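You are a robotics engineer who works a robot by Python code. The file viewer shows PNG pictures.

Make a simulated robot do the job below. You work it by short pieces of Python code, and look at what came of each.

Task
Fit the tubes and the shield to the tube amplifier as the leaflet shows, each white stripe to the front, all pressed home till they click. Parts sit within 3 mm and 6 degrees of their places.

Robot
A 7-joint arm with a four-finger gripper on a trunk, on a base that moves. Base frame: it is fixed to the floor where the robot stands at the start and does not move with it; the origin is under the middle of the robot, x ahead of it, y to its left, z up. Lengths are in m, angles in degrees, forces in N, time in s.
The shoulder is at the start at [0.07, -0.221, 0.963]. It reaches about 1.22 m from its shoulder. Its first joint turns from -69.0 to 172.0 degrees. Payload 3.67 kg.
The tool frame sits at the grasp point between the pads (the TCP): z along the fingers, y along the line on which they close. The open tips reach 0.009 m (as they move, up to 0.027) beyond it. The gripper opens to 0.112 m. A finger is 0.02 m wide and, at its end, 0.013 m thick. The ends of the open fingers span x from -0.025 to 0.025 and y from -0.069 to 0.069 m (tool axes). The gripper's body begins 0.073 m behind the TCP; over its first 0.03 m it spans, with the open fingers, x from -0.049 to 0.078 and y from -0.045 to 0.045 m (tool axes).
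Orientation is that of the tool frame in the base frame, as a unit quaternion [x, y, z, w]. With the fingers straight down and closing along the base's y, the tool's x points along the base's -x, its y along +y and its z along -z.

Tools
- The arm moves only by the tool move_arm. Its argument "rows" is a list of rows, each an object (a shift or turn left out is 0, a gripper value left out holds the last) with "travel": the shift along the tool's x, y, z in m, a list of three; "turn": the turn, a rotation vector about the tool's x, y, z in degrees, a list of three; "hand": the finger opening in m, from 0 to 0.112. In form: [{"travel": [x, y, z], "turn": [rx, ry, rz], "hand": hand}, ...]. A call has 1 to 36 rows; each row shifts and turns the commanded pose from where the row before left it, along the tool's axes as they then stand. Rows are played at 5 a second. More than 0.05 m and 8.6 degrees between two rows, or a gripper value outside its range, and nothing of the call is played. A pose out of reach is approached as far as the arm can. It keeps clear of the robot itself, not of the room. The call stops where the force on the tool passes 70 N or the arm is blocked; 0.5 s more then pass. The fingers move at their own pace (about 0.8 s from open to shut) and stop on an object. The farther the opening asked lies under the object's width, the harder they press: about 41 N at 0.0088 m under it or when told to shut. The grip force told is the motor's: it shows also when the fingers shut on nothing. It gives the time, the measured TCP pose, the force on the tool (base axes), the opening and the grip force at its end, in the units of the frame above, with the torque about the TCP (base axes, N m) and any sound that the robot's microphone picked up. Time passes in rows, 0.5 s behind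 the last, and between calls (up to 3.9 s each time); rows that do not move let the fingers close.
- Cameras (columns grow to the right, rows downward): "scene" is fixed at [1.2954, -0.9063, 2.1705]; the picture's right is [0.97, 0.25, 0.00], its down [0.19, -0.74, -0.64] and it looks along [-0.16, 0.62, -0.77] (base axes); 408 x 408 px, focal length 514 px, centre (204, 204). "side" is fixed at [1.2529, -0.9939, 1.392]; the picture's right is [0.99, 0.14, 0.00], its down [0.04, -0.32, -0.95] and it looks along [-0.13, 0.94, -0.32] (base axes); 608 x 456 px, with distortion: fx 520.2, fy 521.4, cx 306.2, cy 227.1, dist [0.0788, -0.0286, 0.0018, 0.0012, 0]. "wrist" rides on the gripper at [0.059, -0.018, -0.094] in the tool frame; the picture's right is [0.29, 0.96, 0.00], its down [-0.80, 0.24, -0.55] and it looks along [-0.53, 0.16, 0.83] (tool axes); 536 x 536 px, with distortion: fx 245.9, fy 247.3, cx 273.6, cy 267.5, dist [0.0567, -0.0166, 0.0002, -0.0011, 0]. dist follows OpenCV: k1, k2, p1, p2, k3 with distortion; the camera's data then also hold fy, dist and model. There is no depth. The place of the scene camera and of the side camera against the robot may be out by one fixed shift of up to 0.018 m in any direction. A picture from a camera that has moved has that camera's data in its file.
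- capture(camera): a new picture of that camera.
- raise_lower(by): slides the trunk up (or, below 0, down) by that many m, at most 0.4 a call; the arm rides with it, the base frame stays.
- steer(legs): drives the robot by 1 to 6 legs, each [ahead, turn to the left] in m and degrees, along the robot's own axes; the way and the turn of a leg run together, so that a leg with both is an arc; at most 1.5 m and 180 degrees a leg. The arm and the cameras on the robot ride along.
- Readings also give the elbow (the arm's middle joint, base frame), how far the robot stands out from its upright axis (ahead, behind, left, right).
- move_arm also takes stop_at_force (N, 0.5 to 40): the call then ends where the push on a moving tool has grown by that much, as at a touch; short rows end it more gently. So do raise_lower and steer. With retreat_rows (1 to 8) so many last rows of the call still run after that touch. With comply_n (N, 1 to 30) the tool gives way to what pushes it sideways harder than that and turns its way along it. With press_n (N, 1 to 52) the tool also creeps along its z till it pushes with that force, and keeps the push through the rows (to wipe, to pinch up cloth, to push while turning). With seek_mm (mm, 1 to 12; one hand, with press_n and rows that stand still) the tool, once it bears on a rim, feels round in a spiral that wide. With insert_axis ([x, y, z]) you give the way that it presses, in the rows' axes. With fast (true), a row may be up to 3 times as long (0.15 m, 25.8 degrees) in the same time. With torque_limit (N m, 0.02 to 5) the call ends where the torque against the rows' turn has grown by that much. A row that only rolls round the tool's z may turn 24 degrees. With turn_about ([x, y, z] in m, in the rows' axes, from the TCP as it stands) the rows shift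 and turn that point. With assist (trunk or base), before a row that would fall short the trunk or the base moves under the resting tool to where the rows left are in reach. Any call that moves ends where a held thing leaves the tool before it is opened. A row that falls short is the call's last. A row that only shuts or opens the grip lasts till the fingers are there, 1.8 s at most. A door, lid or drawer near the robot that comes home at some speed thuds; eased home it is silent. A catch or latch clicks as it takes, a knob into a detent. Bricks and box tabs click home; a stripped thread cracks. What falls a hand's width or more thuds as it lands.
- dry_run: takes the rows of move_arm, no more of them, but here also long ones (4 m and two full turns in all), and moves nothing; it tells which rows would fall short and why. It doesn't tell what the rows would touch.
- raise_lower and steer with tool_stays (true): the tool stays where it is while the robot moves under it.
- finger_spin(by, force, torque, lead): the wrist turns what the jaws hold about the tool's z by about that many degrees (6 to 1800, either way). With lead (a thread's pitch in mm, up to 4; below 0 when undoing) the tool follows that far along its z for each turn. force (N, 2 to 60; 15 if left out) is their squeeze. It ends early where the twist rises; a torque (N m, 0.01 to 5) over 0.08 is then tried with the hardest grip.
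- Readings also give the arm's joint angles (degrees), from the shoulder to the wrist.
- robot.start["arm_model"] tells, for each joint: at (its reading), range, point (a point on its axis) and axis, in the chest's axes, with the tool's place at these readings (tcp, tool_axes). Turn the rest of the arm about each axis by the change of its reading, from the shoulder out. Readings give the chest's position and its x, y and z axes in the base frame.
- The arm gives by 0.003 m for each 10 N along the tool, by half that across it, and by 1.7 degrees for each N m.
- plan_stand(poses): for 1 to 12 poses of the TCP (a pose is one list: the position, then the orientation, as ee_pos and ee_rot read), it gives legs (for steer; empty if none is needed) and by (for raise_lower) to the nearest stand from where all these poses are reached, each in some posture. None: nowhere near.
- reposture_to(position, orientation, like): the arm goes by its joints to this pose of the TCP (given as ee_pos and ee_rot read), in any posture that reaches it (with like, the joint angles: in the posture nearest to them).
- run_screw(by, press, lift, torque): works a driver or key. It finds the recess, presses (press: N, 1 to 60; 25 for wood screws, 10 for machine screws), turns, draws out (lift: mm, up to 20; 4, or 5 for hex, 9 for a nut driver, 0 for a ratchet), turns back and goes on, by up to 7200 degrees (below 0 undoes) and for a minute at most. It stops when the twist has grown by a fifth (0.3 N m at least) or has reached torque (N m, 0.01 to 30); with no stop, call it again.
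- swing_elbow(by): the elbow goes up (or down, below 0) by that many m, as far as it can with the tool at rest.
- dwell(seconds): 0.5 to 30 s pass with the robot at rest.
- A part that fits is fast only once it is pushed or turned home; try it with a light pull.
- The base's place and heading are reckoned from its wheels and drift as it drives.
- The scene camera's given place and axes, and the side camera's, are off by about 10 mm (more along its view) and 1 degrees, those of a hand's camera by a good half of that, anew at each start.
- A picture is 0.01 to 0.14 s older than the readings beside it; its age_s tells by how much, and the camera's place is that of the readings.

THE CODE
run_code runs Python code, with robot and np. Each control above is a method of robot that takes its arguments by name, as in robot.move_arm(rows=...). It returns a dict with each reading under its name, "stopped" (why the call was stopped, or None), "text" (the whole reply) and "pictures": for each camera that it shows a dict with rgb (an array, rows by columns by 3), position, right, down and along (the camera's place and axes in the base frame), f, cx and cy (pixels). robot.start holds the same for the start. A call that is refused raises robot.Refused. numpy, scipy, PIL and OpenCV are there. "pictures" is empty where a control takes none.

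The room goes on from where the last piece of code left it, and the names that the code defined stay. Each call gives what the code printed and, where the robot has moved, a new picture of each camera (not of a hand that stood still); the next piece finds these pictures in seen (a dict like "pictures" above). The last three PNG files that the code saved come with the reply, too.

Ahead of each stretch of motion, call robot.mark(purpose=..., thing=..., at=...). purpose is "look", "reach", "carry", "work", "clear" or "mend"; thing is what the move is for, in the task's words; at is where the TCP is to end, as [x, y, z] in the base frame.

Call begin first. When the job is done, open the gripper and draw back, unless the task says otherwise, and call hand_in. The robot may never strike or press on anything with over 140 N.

Request:
begin()

```text
The code runs in /workdir/runs/start0.
time: 0.0
ee_pos: [0.4882, 0.2259, 1.278]
ee_rot: [0.0, 1.0, 0.0, 0.0]
contact_force: [-0.1, 0.2, -0.4]
moment: [-0.01, 0.02, 0.03]
gripper_width: 0.112
finger_force: 0.1
joint angles: [169.6, -5.1, 51.2, 79.8, -4.9, -89.7, 51.3]
elbow: [0.1827, -0.147, 1.4673]
trunk travel left (down, up): [-0.411, 0.429]
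robot x, y, heading: [-0.0032, -0.0036, 0.0]
stands out: [0.544, 0.28, 0.304, 0.3]
chest position: [0.0007, -0.0009, 0.9633]
chest axes: [[1.0, 0.0, -0.0001], [0.0, 1.0, 0.0001], [0.0001, -0.0001, 1.0]]
at 0 s; pictures: scene, wrist, side
```

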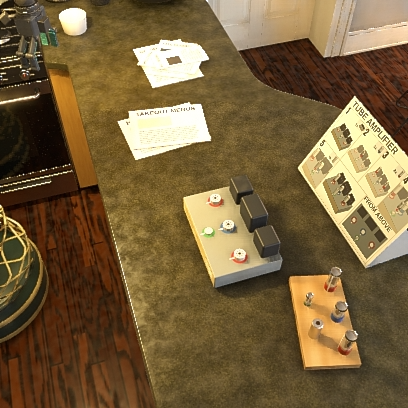

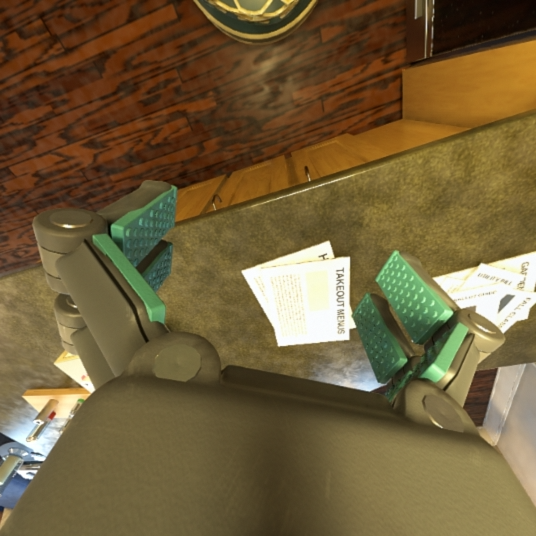

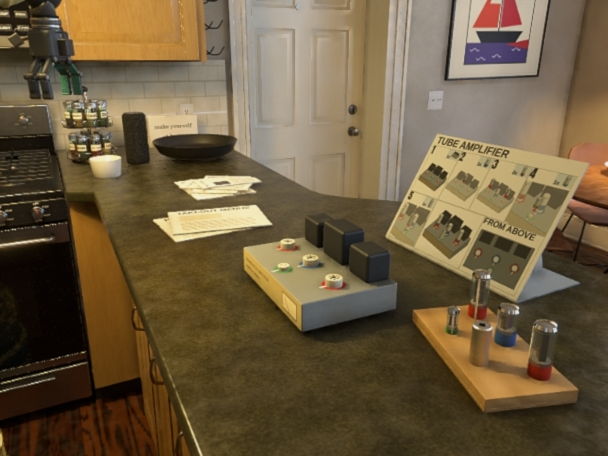

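```python
from PIL import Image
import cv2
print(robot.start.keys())
for k,v in robot.start.items():
    if k not in('pictures',): print(k,v)
P=robot.start['pictures']
for c in P: print(c,{k:v for k,v in P[c].items() if k!='rgb'})
def crop(p,box,s,name):
    im=Image.fromarray(np.asarray(p['rgb'] if isinstance(p,dict) else p).astype(np.uint8)).crop(box)
    im=im.resize((int(im.width*s),int(im.height*s)),Image.BICUBIC); im.save(name)
crop(P['side'],(380,125,600,310),5,'a.png')
crop(P['scene'],(290,90,408,275),6,'b.png')
crop(P['side'],(230,200,600,420),3.5,'c.png')
```

```text
dict_keys(['stopped', 'text', 'time', 'ee_pos', 'ee_rot', 'contact_force', 'moment', 'gripper_width', 'finger_force', 'joint angles', 'elbow', 'trunk travel left (down, up)', 'robot x, y, heading', 'stands out', 'chest position', 'chest axes', 'pictures', 'arm_model'])
stopped None
text time: 0.0
ee_pos: [0.4882, 0.2259, 1.278]
ee_rot: [0.0, 1.0, 0.0, 0.0]
contact_force: [-0.1, 0.2, -0.4]
moment: [-0.01, 0.02, 0.03]
gripper_width: 0.112
finger_force: 0.1
joint angles: [169.6, -5.1, 51.2, 79.8, -4.9, -89.7, 51.3]
elbow: [0.1827, -0.147, 1.4673]
trunk travel left (down, up): [-0.411, 0.429]
robot x, y, heading: [-0.0032, -0.0036, 0.0]
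stands out: [0.544, 0.28, 0.304, 0.3]
chest position: [0.0007, -0.0009, 0.9633]
chest axes: [[1.0, 0.0, -0.0001], [0.0, 1.0, 0.0001], [0.0001, -0.0001, 1.0]]
time 0.0
ee_pos [0.4882, 0.2259, 1.278]
ee_rot [0.0, 1.0, 0.0, 0.0]
contact_force [-0.1, 0.2, -0.4]
moment [-0.01, 0.02, 0.03]
gripper_width 0.112
finger_force 0.1
joint angles [169.6, -5.1, 51.2, 79.8, -4.9, -89.7, 51.3]
elbow [0.1827, -0.147, 1.4673]
trunk travel left (down, up) [-0.411, 0.429]
robot x, y, heading [-0.0032, -0.0036, 0.0]
stands out [0.544, 0.28, 0.304, 0.3]
chest position [0.0007, -0.0009, 0.9633]
chest axes [[1.0, 0.0, -0.0001], [0.0, 1.0, 0.0001], [0.0001, -0.0001, 1.0]]
arm_model {'at': [169.6, -5.12, 51.25, 79.76, -4.93, -89.74, 51.28], 'range': [[-66.0, 170.0], [-23.0, 147.0], [-147.0, 147.0], [2.0, 144.0], [-164.0, 164.0], [-115.0, 115.0], [-172.0, 172.0]], 'point': [[0.0699, -0.1361, 0.0001], [0.0699, -0.2214, 0.0001], [0.0979, -0.2075, 0.1529], [0.1854, -0.1466, 0.5029], [0.284, -0.0286, 0.5386], [0.4882, 0.2261, 0.5372], [0.4882, 0.2261, 0.4822]], 'axis': [[0.0, -1.0, 0.0001], [0.9836, 0.0, -0.1805], [0.1798, 0.0893, 0.9797], [-0.7771, 0.6234, 0.0858], [0.6255, 0.7802, -0.0044], [0.7803, -0.6255, 0.0002], [0.0002, 0.0, -1.0]], 'slides': [False, False, False, False, False, False, False], 'tcp': [0.4882, 0.2261, 0.3157], 'tool_axes': [[-1.0, 0.0, -0.0002], [0.0, 1.0, 0.0], [0.0002, 0.0, -1.0]]}
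scene {'position': array([ 1.2954, -0.9063,  2.1705]), 'right': array([0.9671, 0.2546, 0.    ]), 'down': array([ 0.1948, -0.7401, -0.6436]), 'along': array([-0.1638,  0.6224, -0.7653]), 'f': 514.4, 'cx': 204.0, 'cy': 204.0, 'age_s': 0.016}
wrist {'position': array([0.4286, 0.2086, 1.3743]), 'right': array([-0.2875,  0.9578, -0.0016]), 'down': array([0.7966, 0.24  , 0.5548]), 'along': array([ 0.5318,  0.1583, -0.832 ]), 'f': 245.9, 'cx': 273.6, 'cy': 267.5, 'fy': 247.3, 'dist': array([ 0.0567, -0.0166,  0.0002, -0.0011,  0.    ]), 'model': 'radial', 'age_s': 0.023}
side {'position': array([ 1.2529, -0.9939,  1.392 ]), 'right': array([0.9902, 0.1398, 0.    ]), 'down': array([ 0.0446, -0.3162, -0.9477]), 'along': array([-0.1325,  0.9383, -0.3193]), 'f': 520.2, 'cx': 306.2, 'cy': 227.1, 'fy': 521.4, 'dist': array([ 0.0788, -0.0286,  0.0018,  0.0012,  0.    ]), 'model': 'radial', 'age_s': 0.013}
at 0 s; pictures: a.png, b.png, c.png
```

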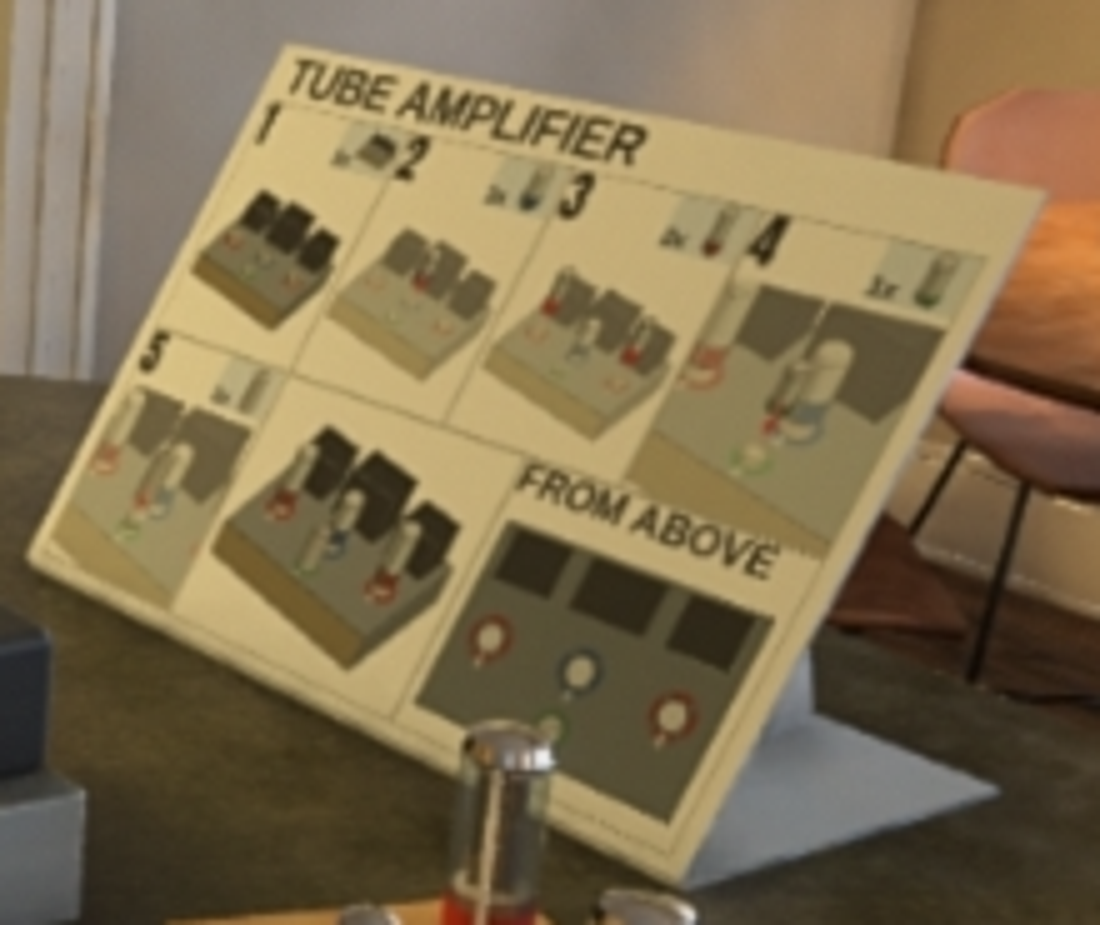

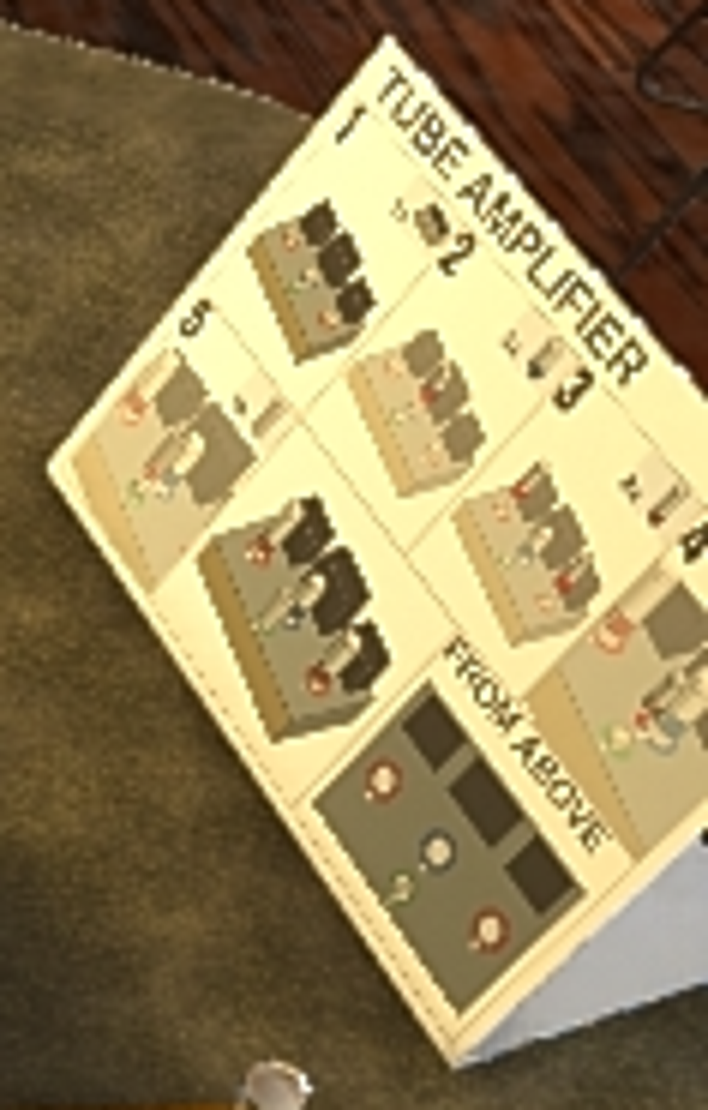

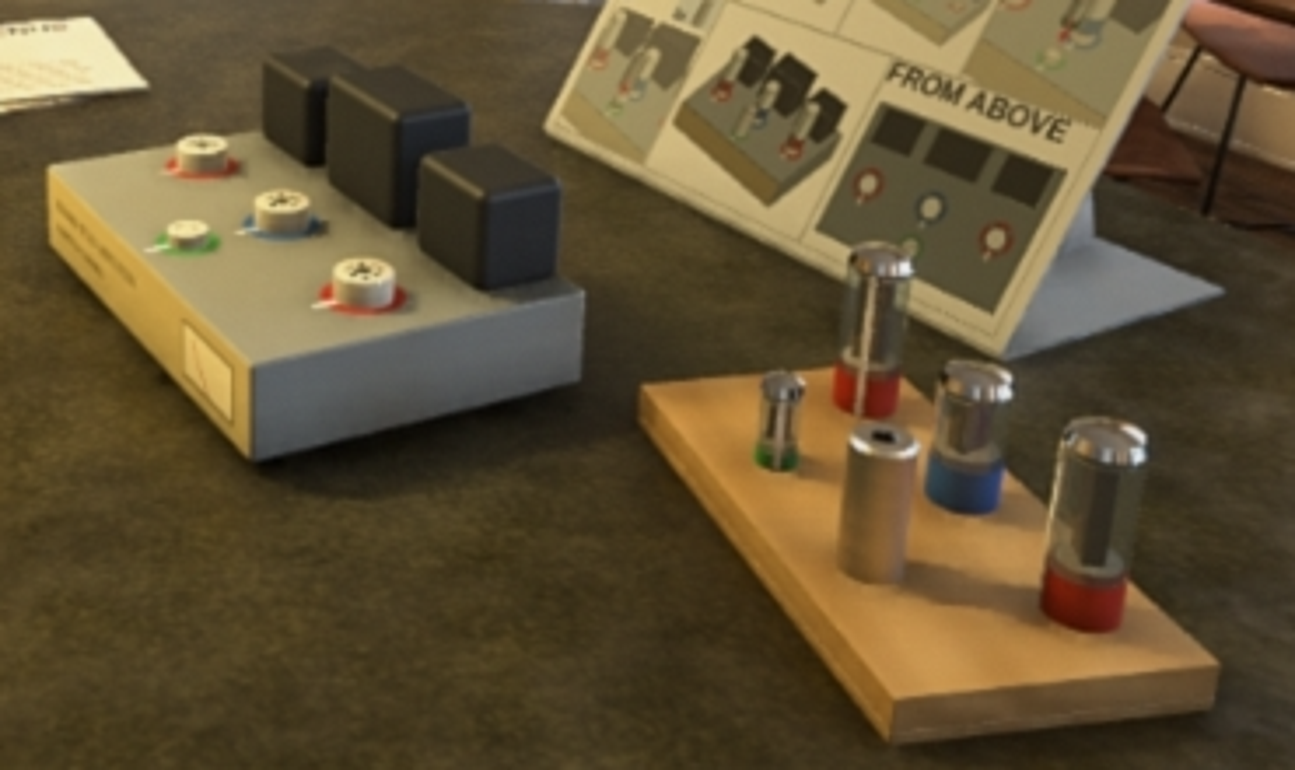

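```python
def cap(c,n=1):
    ps=[robot.capture(camera=c) for _ in range(n)]
    ps=[p['pictures'][c] if 'pictures' in p else p for p in ps]
    p=dict(ps[-1]); p['rgb']=np.mean([q['rgb'].astype(float) for q in ps],0)
    return p
r=robot.capture(camera='side'); print(r.keys(), r['text'])
S0=cap('side',6); C0=cap('scene',6); W0=cap('wrist',2)
print(robot.capture(camera='side')['text'])
crop(S0,(400,255,590,420),6,'a.png')
crop(C0,(275,255,375,380),9,'b.png')
crop(C0,(175,165,295,295),8,'c.png')
```

```text
dict_keys(['stopped', 'text', 'taken', 'pictures']) taken
taken
at 0 s; pictures: a.png, b.png, c.png
```

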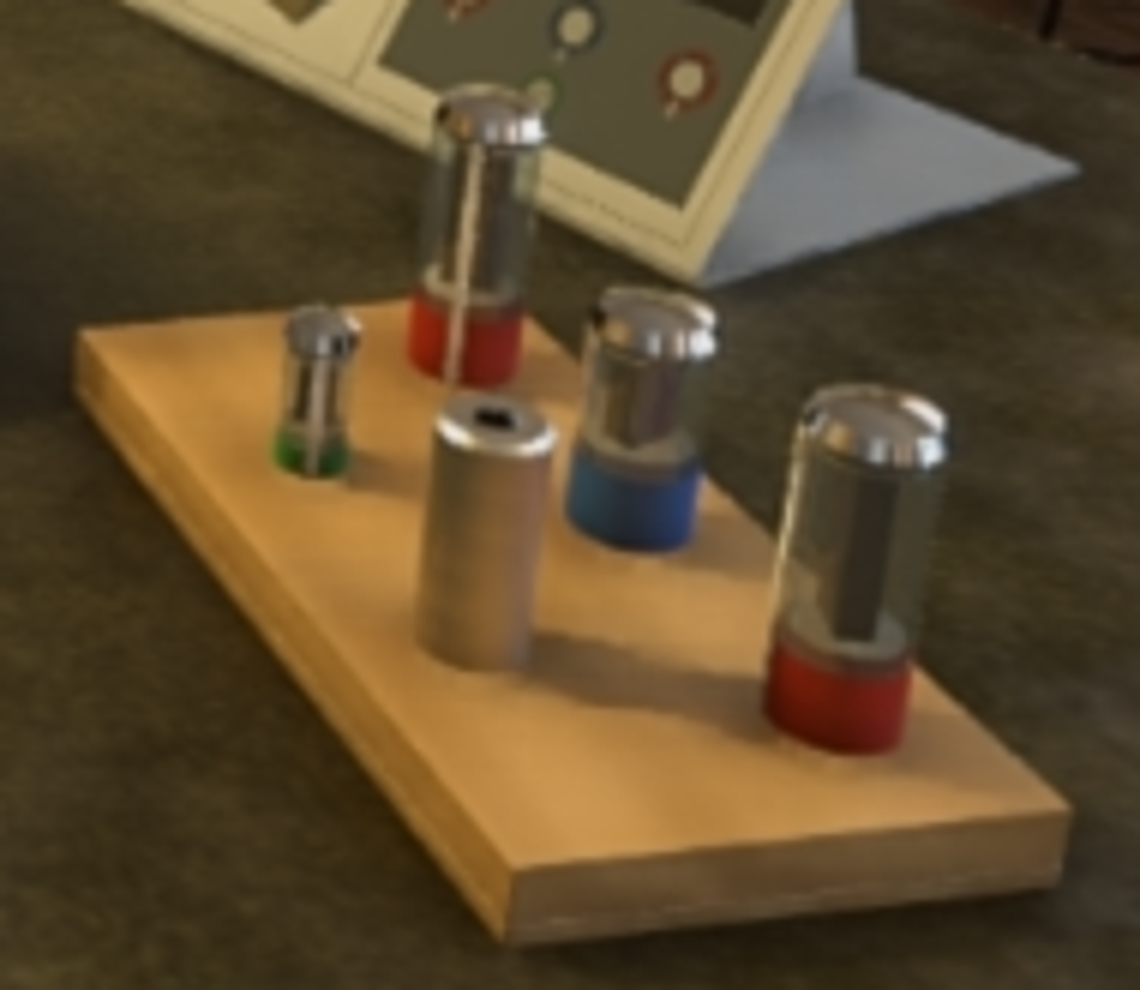

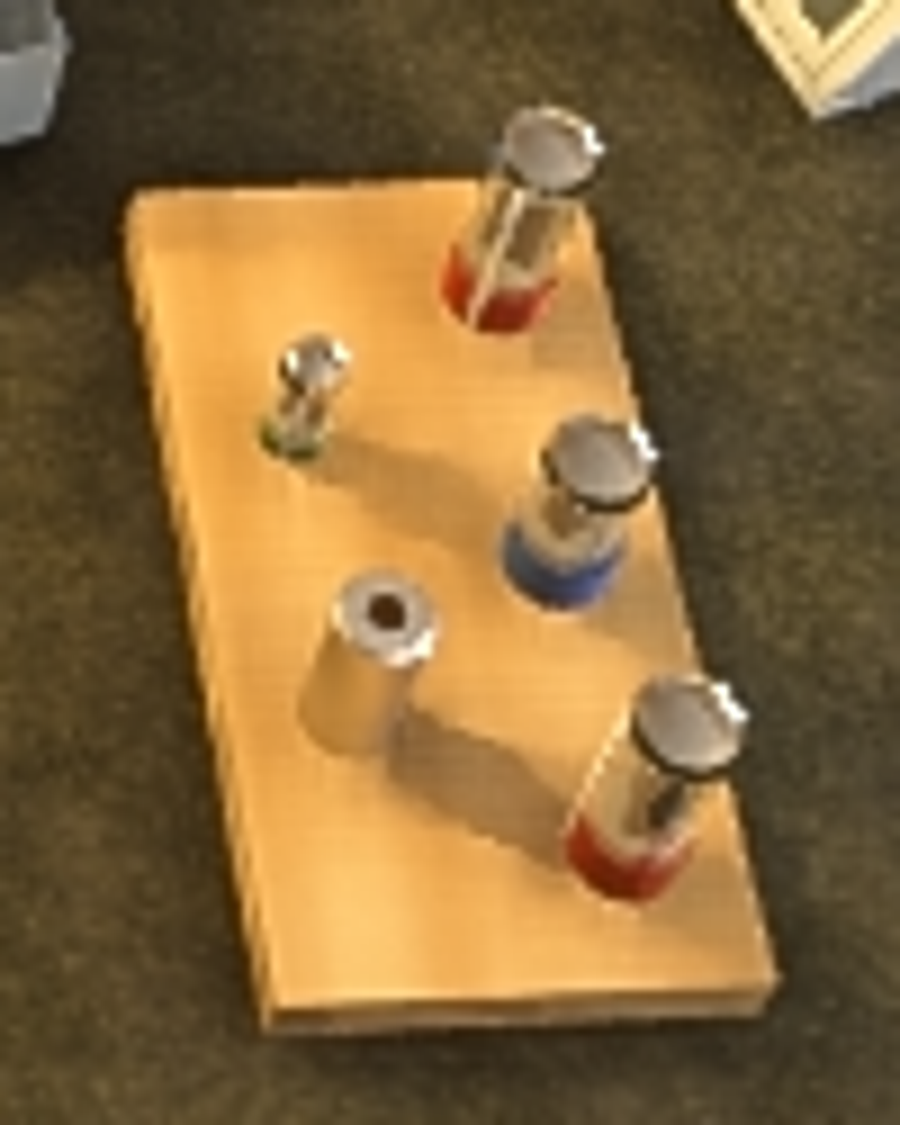

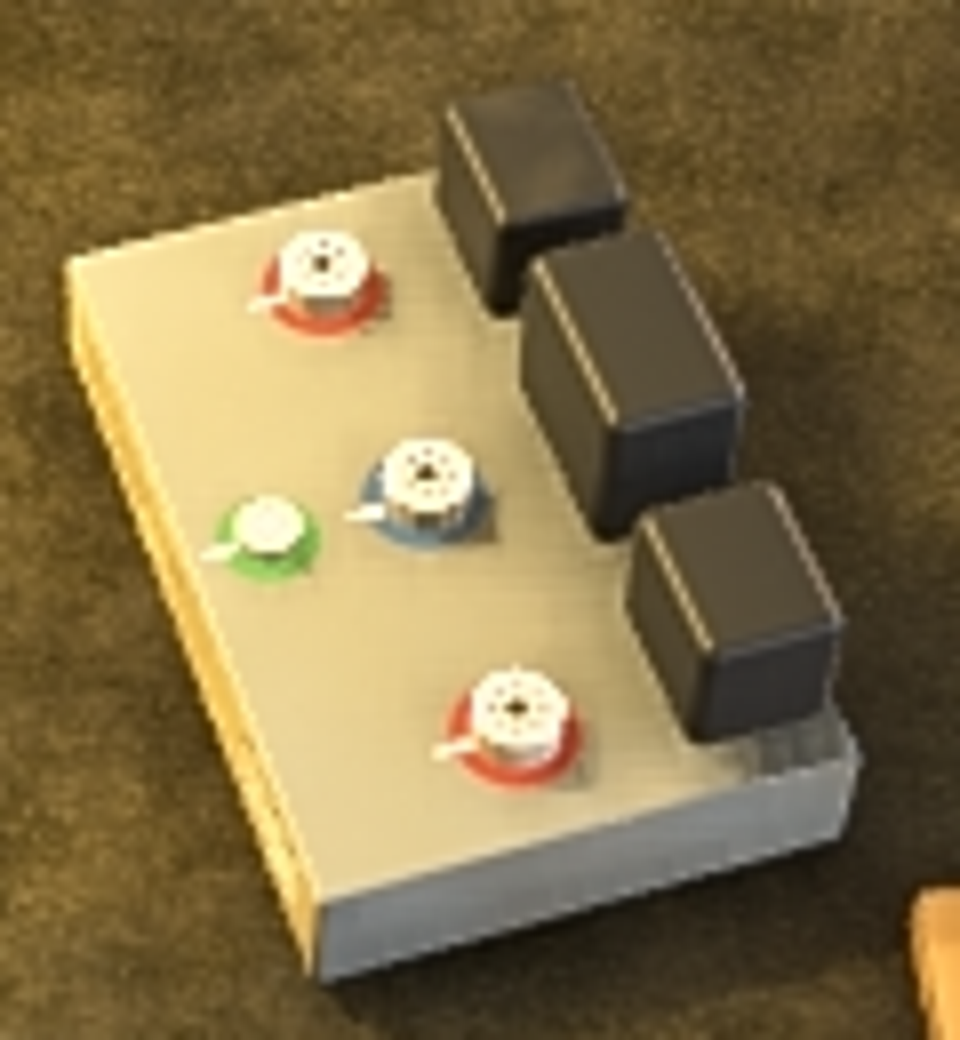

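```python
crop(S0,(235,205,405,340),7,'a.png')
crop(S0,(380,125,600,310),5,'b.png')
def K_of(p):
    return np.array([[p['f'],0,p['cx']],[0,p.get('fy',p['f']),p['cy']],[0,0,1.]]), np.array(p.get('dist',np.zeros(5)),float)
def Rc(p): return np.array([p['right'],p['down'],p['along']],float).T
def ray(p,uv):
    K,d=K_of(p)
    n=cv2.undistortPointsIter(np.array([[uv]],float),K,d,None,None,(3,50,1e-9))[0,0]
    v=Rc(p)@np.array([n[0],n[1],1.]); return np.array(p['position'],float), v/np.linalg.norm(v)
def proj(p,X):
    K,d=K_of(p); X=np.atleast_2d(X).astype(float)
    Xc=(X-np.array(p['position']))@Rc(p)
    return cv2.projectPoints(Xc,np.zeros(3),np.zeros(3),K,d)[0][:,0]
def tri(obs):
    A=np.zeros((3,3));b=np.zeros(3);rs=[ray(p,uv) for p,uv in obs]
    for o,v in rs:
        M=np.eye(3)-np.outer(v,v);A+=M;b+=M@o
    X=np.linalg.solve(A,b)
    return X,[np.linalg.norm(np.cross(X-o,v)) for o,v in rs]
def onz(p,uv,z):
    o,v=ray(p,uv); return o+v*(z-o[2])/v[2]
np.set_printoptions(precision=4,suppress=True,linewidth=160)
sr=lambda x,y:(400+x/6,255+y/6)
cr=lambda x,y:(275+x/9,255+y/9)
ca=lambda x,y:(175+x/8,165+y/8)
sc=lambda x,y:(230+x/3.5,200+y/3.5)
pts={'rack1':(sr(82,332),cr(135,192)),'rack2':(sr(513,873),cr(272,1010)),'rack3':(sr(1070,805),cr(779,982)),
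'shieldtop':(sr(495,416),cr(385,611)),'redA top':(sr(492,105),cr(551,147)),'blue top':(sr(656,310),cr(600,460)),'redB top':(sr(876,410),cr(690,720)),'green top':(sr(324,320),cr(314,362)),
'amp1':(sc(50,168),ca(70,262)),'amp2':(sc(252,365),ca(323,903)),'amp3':(sc(585,290),ca(858,755)),'amp2b':(sc(252,459),ca(320,980)),
'sockL':(sc(202,143),ca(323,263)),'sockB':(sc(282,200),ca(427,472)),'sockR':(sc(364,270),ca(517,707)),'sockG':(sc(188,228),ca(270,521))}
X0={}
for k,(a,b) in pts.items():
    X,e=tri([(S0,a),(C0,b)]);X0[k]=X;print(k,X,np.array(e))
```

```text
rack1 [ 1.3307 -0.0936  0.9308] [0.0014 0.0014]
rack2 [ 1.41   -0.3478  0.9322] [0.0018 0.0018]
rack3 [ 1.5426 -0.3055  0.9359] [0.0004 0.0004]
shieldtop [ 1.4176 -0.2556  0.9989] [0.0002 0.0002]
redA top [ 1.4428 -0.1056  1.0201] [0.002 0.002]
blue top [ 1.4698 -0.1943  1.0011] [0.0007 0.0007]
redB top [ 1.4977 -0.2788  1.0205] [0. 0.]
green top [ 1.3894 -0.1697  0.9789] [0.0006 0.0006]
amp1 [0.9665 0.076  0.9717] [0.0058 0.0058]
amp2 [ 1.1327 -0.1766  0.9705] [0.0026 0.0026]
amp3 [ 1.2993 -0.0736  0.9756] [0.0022 0.0022]
amp2b [ 1.1321 -0.1743  0.9162] [0.0025 0.0025]
sockL [1.0644 0.085  0.9904] [0.0056 0.0056]
sockB [ 1.1261 -0.0012  0.9891] [0.0042 0.0042]
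sockR [ 1.1812 -0.0931  0.9884] [0.0025 0.0025]
sockG [ 1.0751 -0.0315  0.9809] [0.0042 0.0042]
at 0 s; pictures: a.png, b.png
```

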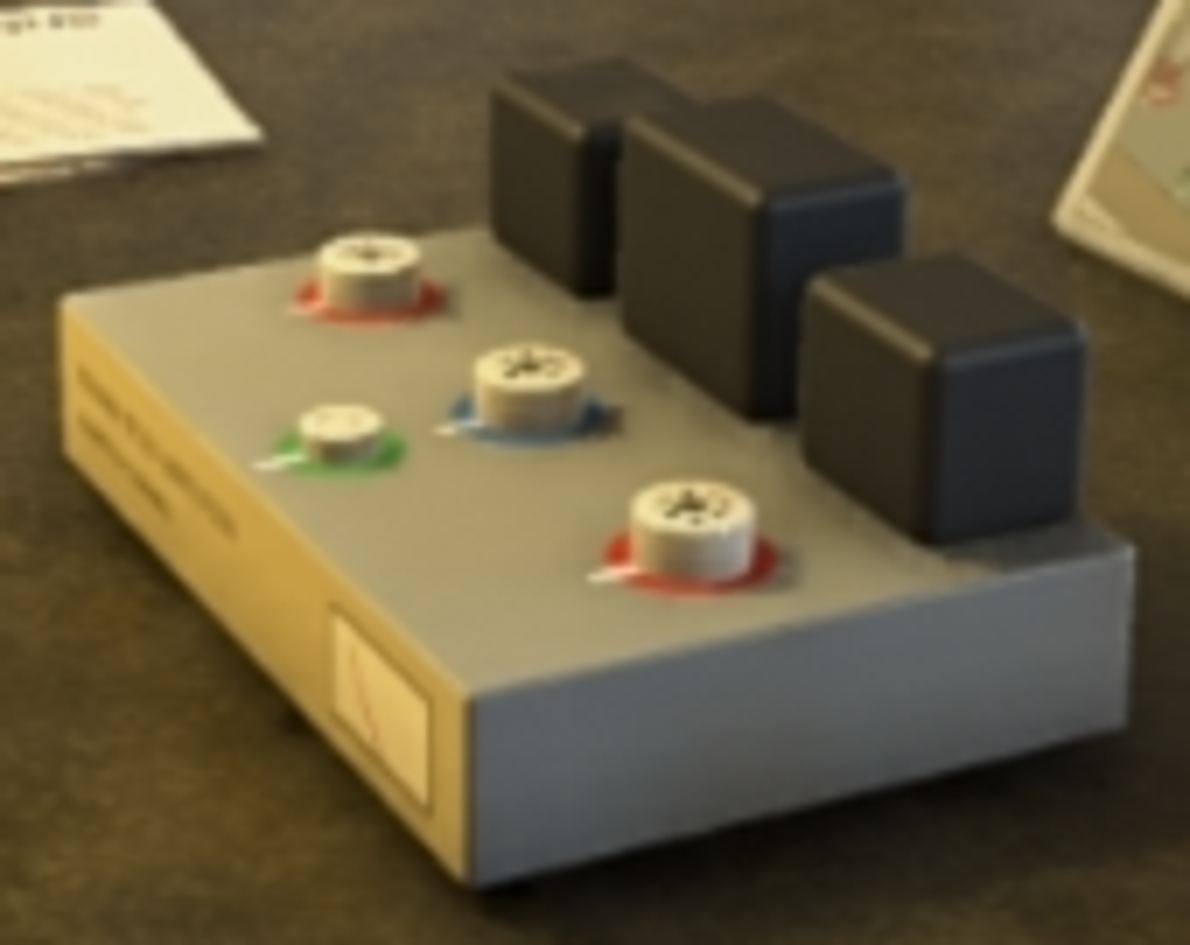

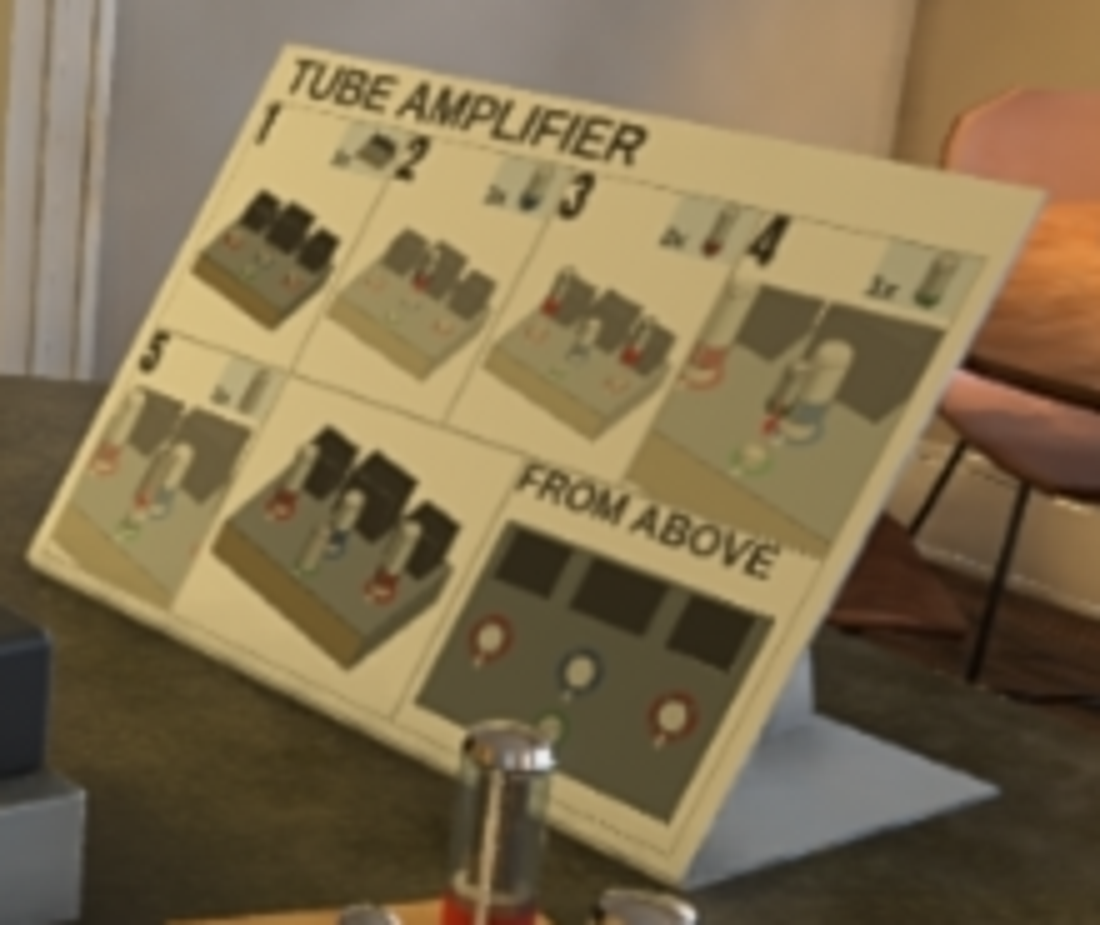

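```python
crop(C0,(0,0,408,408),2.5,'a.png'); crop(W0,(0,0,536,536),2,'b.png')
for uv in [(58,35),(80,120),(100,195),(130,320),(152,405)]: print('edge scene',onz(C0,uv,0.91))
for uv in [(180,222),(350,175),(535,112),(0,278)]: print('edge wrist',onz(W0,uv,0.91))
for uv in [(48,280),(40,310),(0,340),(35,245)]: print('basket scene',[onz(C0,uv,z) for z in (0,0.2,0.4)])
for uv in [(255,43),(200,5),(316,5)]: print('basket wrist',[onz(W0,uv,z) for z in (0,0.2,0.4)])
for uv in [(403,120),(180,192),(403,68)]: print('cab wrist',[onz(W0,uv,z) for z in (0,0.1)])
def ortho(p,z,x0,x1,y0,y1,res):
    xs=np.arange(x1,x0,-res);ys=np.arange(y1,y0,-res)
    G=np.stack(np.meshgrid(xs,ys,indexing='ij'),-1);G=np.concatenate([G,np.full(G.shape[:2]+(1,),z)],-1)
    uv=proj(p,G.reshape(-1,3)).reshape(G.shape[:2]+(2,)).astype(np.float32)
    Xc=(G-p['position'])@Rc(p); bad=(Xc[...,2]<0.01)|(np.hypot(Xc[...,0],Xc[...,1])/Xc[...,2]>1.7)
    uv[bad]=-10
    return cv2.remap(p['rgb'].astype(np.float32),uv[...,0],uv[...,1],cv2.INTER_CUBIC).clip(0,255).astype(np.uint8)
Image.fromarray(np.hstack([ortho(C0,0.91,0,2,-1,1,0.004),ortho(W0,0.91,0,2,-1,1,0.004),ortho(S0,0.91,0,2,-1,1,0.004)])).save('c.png')
```

```text
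edge scene [0.1523 0.8991 0.91  ]
edge scene [0.4768 0.3956 0.91  ]
edge scene [0.689  0.0697 0.91  ]
edge scene [ 0.9368 -0.3264  0.91  ]
edge scene [ 1.0655 -0.5251  0.91  ]
edge wrist [0.6751 0.086  0.91  ]
edge wrist [0.4952 0.3715 0.91  ]
edge wrist [0.3327 0.6022 0.91  ]
edge wrist [ 0.9284 -0.2801  0.91  ]
basket scene [array([0.2149, 0.1932, 0.    ]), array([0.3145, 0.0919, 0.2   ]), array([ 0.414 , -0.0094,  0.4   ])]
basket scene [array([0.2512, 0.0333, 0.    ]), array([ 0.3474, -0.0533,  0.2   ]), array([ 0.4436, -0.1398,  0.4   ])]
basket scene [array([ 0.145 , -0.1505,  0.    ]), array([ 0.251 , -0.2201,  0.2   ]), array([ 0.357 , -0.2898,  0.4   ])]
basket scene [array([0.0568, 0.3689, 0.    ]), array([0.1709, 0.2514, 0.2   ]), array([0.285 , 0.1339, 0.4   ])]
basket wrist [array([0.2754, 0.0817, 0.    ]), array([0.2977, 0.1002, 0.2   ]), array([0.32  , 0.1187, 0.4   ])]
basket wrist [array([ 0.2347, -0.1455,  0.    ]), array([ 0.2629, -0.094 ,  0.2   ]), array([ 0.2911, -0.0424,  0.4   ])]
basket wrist [array([0.1055, 0.2806, 0.    ]), array([0.1525, 0.2701, 0.2   ]), array([0.1996, 0.2596, 0.4   ])]
cab wrist [array([0.3351, 0.8158, 0.    ]), array([0.3419, 0.7716, 0.1   ])]
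cab wrist [array([ 0.9786, -0.1681,  0.    ]), array([ 0.9386, -0.1407,  0.1   ])]
cab wrist [array([0.1728, 0.7072, 0.    ]), array([0.1914, 0.6709, 0.1   ])]
at 0 s; pictures: a.png, b.png, c.png
```

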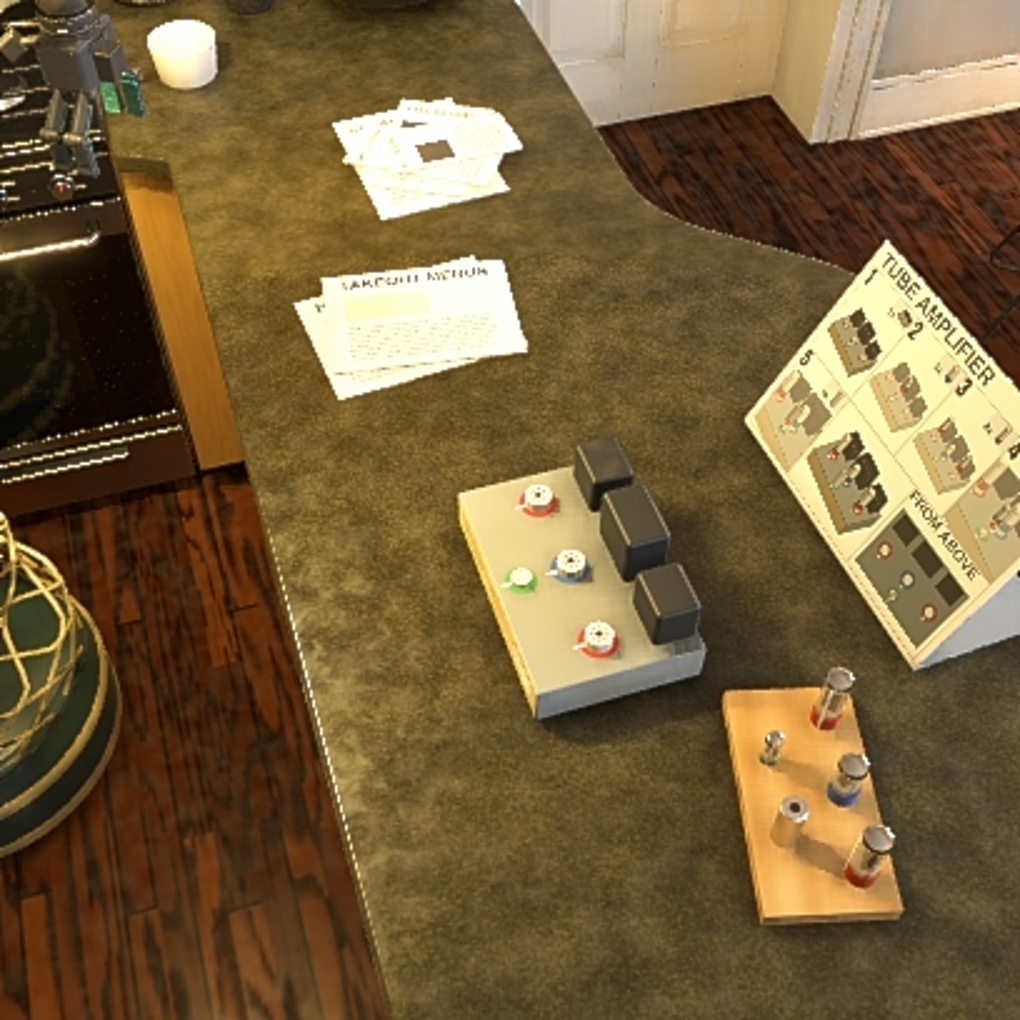

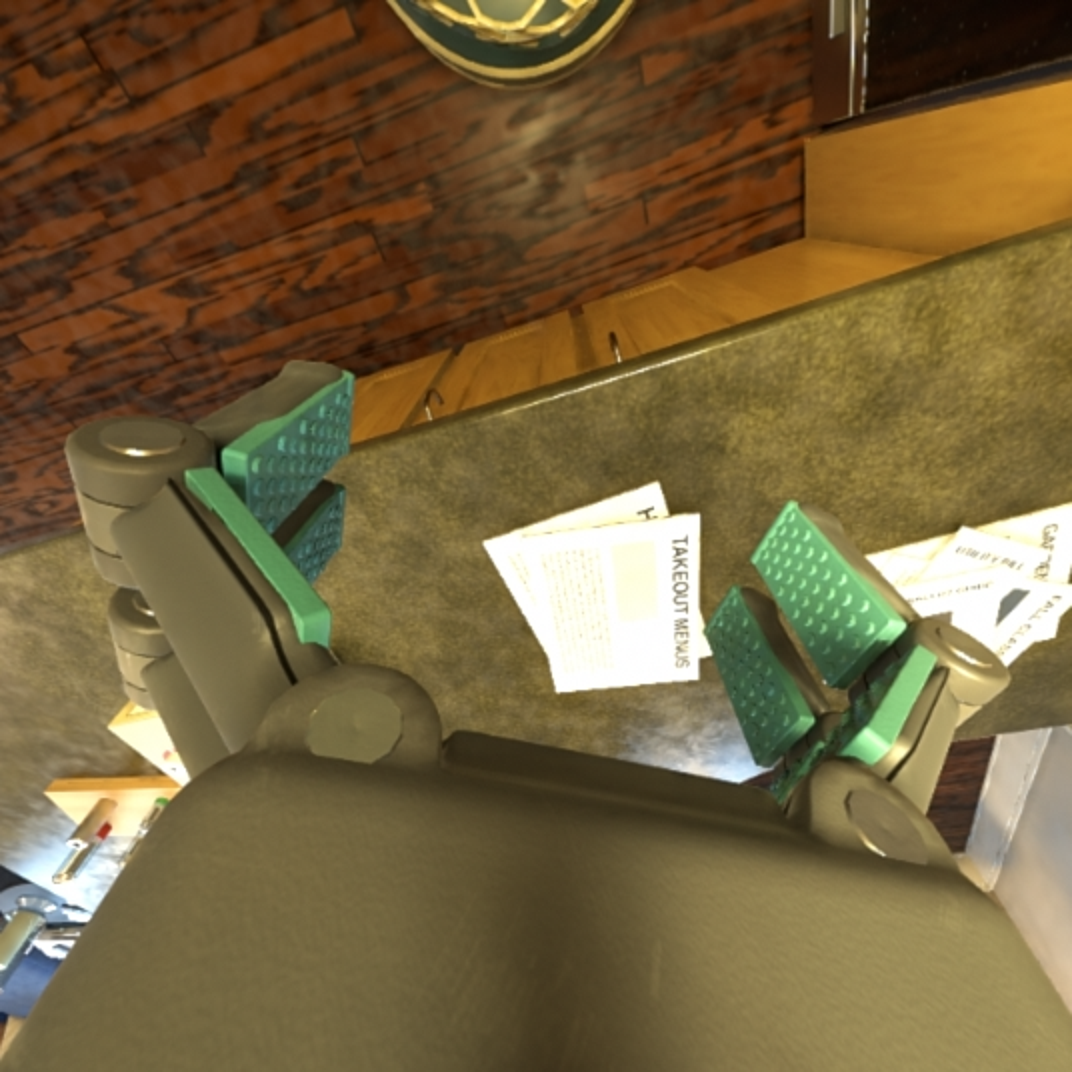

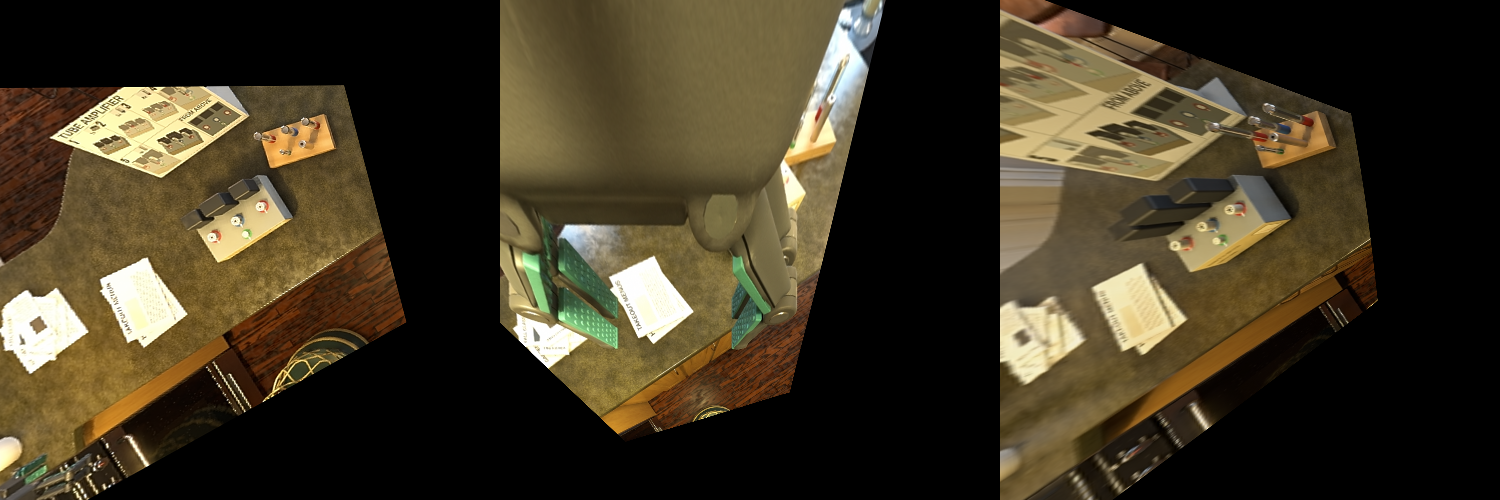

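```python
from scipy.spatial.transform import Rotation as Rot, Slerp
from scipy.optimize import least_squares
def Rdown(phi):
    # tool x points along heading phi (deg) in base frame, z down
    a=np.radians(phi); x=np.array([np.cos(a),np.sin(a),0]); z=np.array([0,0,-1.]); return np.array([x,np.cross(z,x),z]).T
def pose(p,phi): return [float(v) for v in list(p)+list(Rot.from_matrix(Rdown(phi)).as_quat())]
tg=[([1.443,-0.106,1.0],243),([1.443,-0.106,1.2],243),([1.47,-0.194,0.98],165),([1.498,-0.279,1.0],176),([1.498,-0.279,1.2],176),([1.389,-0.17,0.965],260),([1.064,0.085,1.05],212),([1.064,0.085,1.2],212),([1.075,-0.03,1.01],212),([1.18,-0.09,1.05],212)]
print(robot.plan_stand(poses=[pose(*t) for t in tg])['text'])
print([onz(W0,uv,0) for uv in [(0,0),(0,270),(100,0),(190,0)]],[onz(C0,uv,0) for uv in [(0,407),(150,407)]])
AM=robot.start['arm_model']
def fk(q,allp=False):
    R=np.eye(3);t=np.zeros(3);ps=[]
    for i in range(7):
        a=np.array(AM['axis'][i]);p=np.array(AM['point'][i]); ps.append(R@p+t)
        Ri=Rot.from_rotvec(a/np.linalg.norm(a)*np.radians(q[i]-AM['at'][i])).as_matrix()
        t=t+R@(p-Ri@p);R=R@Ri
    out=(R@np.array(AM['tcp'])+t,R@np.array(AM['tool_axes']).T)
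    return out+(ps,) if allp else out
lo,hi=np.array(AM['range']).T
def ik(p,R,q0):
    def f(q):
        pp,RR=fk(q);return np.r_[(pp-p)*1000,Rot.from_matrix(RR@R.T).as_rotvec()*300,(q-q0)*0.01]
    s=least_squares(f,np.clip(q0,lo+.1,hi-.1),bounds=(lo,hi));return s.x,np.linalg.norm(s.fun[:6])
nv=np.array([0.842,0.539]);tv=np.array([0.539,-0.842])
for n,t,h,zc in [(0.24,0.56,33,1.16),(0.24,0.56,33,0.963),(0.24,0.56,33,1.3)]:
    b=n*nv+t*tv;Rb=Rot.from_euler('z',h,degrees=True).as_matrix();print(b,h,zc)
    for p,phi in tg:
        q,e=ik(Rb.T@(np.array(p)-np.r_[b,zc]),Rb.T@Rdown(phi),np.array(AM['at']));print(np.round(q),round(e,2),np.round(fk(q,1)[2][3],2))
```

```text
legs: [[0.0, -20.6], [0.6408, 0.0], [0.0, 35.6]]
by: 0.3
[array([ 0.4414, -0.8741,  0.    ]), array([ 1.8362, -1.2204,  0.    ]), array([ 0.3337, -0.5087,  0.    ]), array([ 0.2328, -0.1833,  0.    ])] [array([ 0.2936, -0.4179,  0.    ]), array([ 0.8941, -0.2598,  0.    ])]
[ 0.5039 -0.3422] 33 1.16
[124.  25.  28.  72. -41. -65. -13.] 0.0 [ 0.48 -0.42  0.24]
[133.  23.  31.  63. -38. -81. -16.] 0.0 [ 0.45 -0.41  0.31]
[129.  22.  10.  74. -26. -57.  52.] 0.0 [ 0.47 -0.41  0.27]
[131.  30.  10.  74. -32. -60.  38.] 0.0 [ 0.44 -0.47  0.27]
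[140.  29.  13.  65. -31. -78.  36.] 0.0 [ 0.39 -0.46  0.33]
[129.  32.  27.  87. -49. -59. -23.] 0.0 [ 0.44 -0.49  0.26]
[143.  -1.  31. 100. -23. -49.  43.] 0.0 [ 0.4  -0.19  0.4 ]
[151.   2.  35.  94. -20. -64.  41.] 0.0 [ 0.35 -0.22  0.44]
[147.   5.  25. 114. -28. -40.  42.] 0.0 [ 0.38 -0.26  0.42]
[147.  16.  22. 108. -33. -49.  35.] 0.0 [ 0.37 -0.35  0.4 ]
[ 0.5039 -0.3422] 33 0.963
[133.  23.  31.  63. -38. -81. -16.] 0.0 [ 0.45 -0.41  0.31]
[ 134.   16.   33.   39.  -34. -102.  -23.] 0.0 [ 0.45 -0.35  0.33]
[138.  22.  13.  67. -26. -74.  51.] 0.0 [ 0.42 -0.41  0.34]
[140.  29.  13.  66. -31. -78.  36.] 0.0 [ 0.39 -0.46  0.33]
[ 140.   24.   19.   43.  -31. -100.   31.] 0.0 [ 0.4  -0.42  0.34]
[139.  32.  31.  81. -45. -75. -26.] 0.0 [ 0.39 -0.48  0.32]
[152.   3.  36.  91. -19. -69.  40.] 0.0 [ 0.34 -0.23  0.45]
[156.   3.  39.  77. -17. -85.  38.] 0.0 [ 0.31 -0.23  0.46]
[158.  12.  31. 106. -24. -62.  39.] 0.0 [ 0.29 -0.31  0.46]
[157.  19.  27.  99. -29. -70.  32.] 0.0 [ 0.3  -0.38  0.44]
[ 0.5039 -0.3422] 33 1.3
[115.  24.  27.  71. -43. -55. -12.] 0.0 [ 0.52 -0.42  0.17]
[127.  25.  29.  70. -40. -69. -13.] 0.0 [ 0.47 -0.42  0.27]
[119.  22.  10.  73. -26. -48.  51.] 0.0 [ 0.51 -0.41  0.2 ]
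[121.  30.  10.  73. -32. -50.  38.] 0.0 [ 0.48 -0.47  0.2 ]
[135.  30.  11.  72. -32. -65.  38.] 0.0 [ 0.42 -0.47  0.29]
[118.  31.  25.  86. -52. -49. -21.] 0.0 [ 0.49 -0.47  0.19]
[134.  -6.  26. 101. -25. -37.  44.] 0.0 [ 0.46 -0.15  0.34]
[144.  -1.  31. 100. -22. -50.  42.] 0.0 [ 0.4  -0.19  0.4 ]
[136.  -2.  19. 114. -29. -26.  42.] 0.0 [ 0.46 -0.19  0.35]
[136.  12.  17. 109. -36. -35.  37.] 0.0 [ 0.45 -0.31  0.35]
at 0 s; pictures: scene, wrist, side
```

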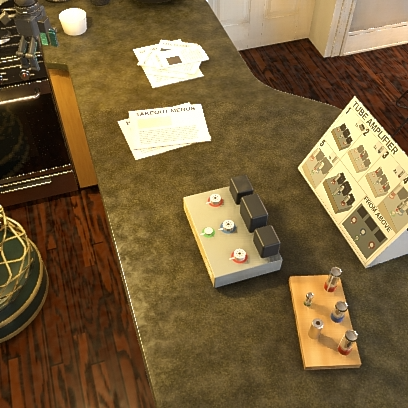

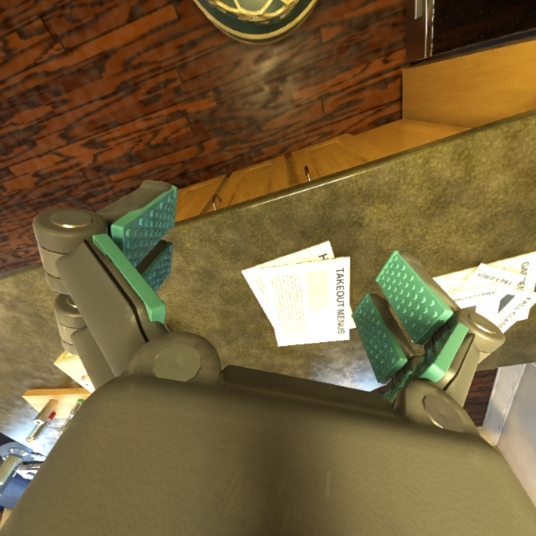

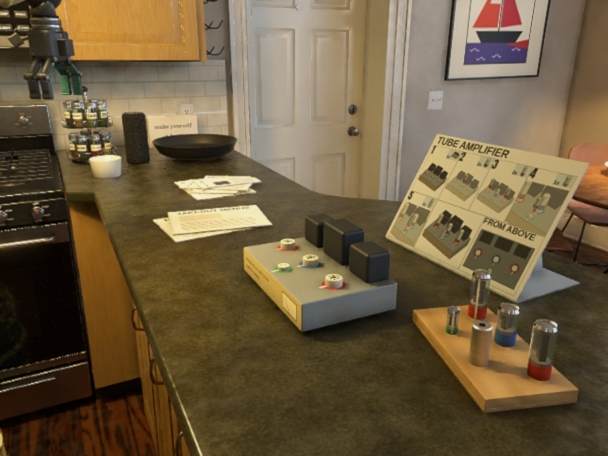

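```python
b=0.25*nv+0.53*tv; d=b-np.array([-0.003,-0.004]); a=np.degrees(np.arctan2(d[1],d[0]))
robot.mark(purpose='reach',thing='blue tube',at=[0.782,0.144,1.278])
last=robot.steer(legs=[[0,float(a)],[float(np.linalg.norm(d)),0],[0,float(33-a)]])
print(last['text'])
```

```text
time: 7.7
ee_pos: [0.7754, 0.1418, 1.2779]
ee_rot: [-0.276, 0.961, 0.0, -0.001]
contact_force: [0.5, -0.3, -0.4]
moment: [0.01, 0.06, -0.01]
gripper_width: 0.112
finger_force: 0.1
joint angles: [169.6, -5.2, 51.2, 79.8, -4.9, -89.7, 51.3]
elbow: [0.7185, -0.3352, 1.467]
trunk travel left (down, up): [-0.411, 0.429]
robot x, y, heading: [0.482, -0.313, 32.1]
stands out: [0.544, 0.28, 0.304, 0.3]
chest position: [0.4837, -0.311, 0.9625]
chest axes: [[0.8457, 0.5336, -0.0002], [-0.5336, 0.8457, 0.0002], [0.0003, -0.0001, 1.0]]
at 8 s; pictures: scene, wrist, side
```

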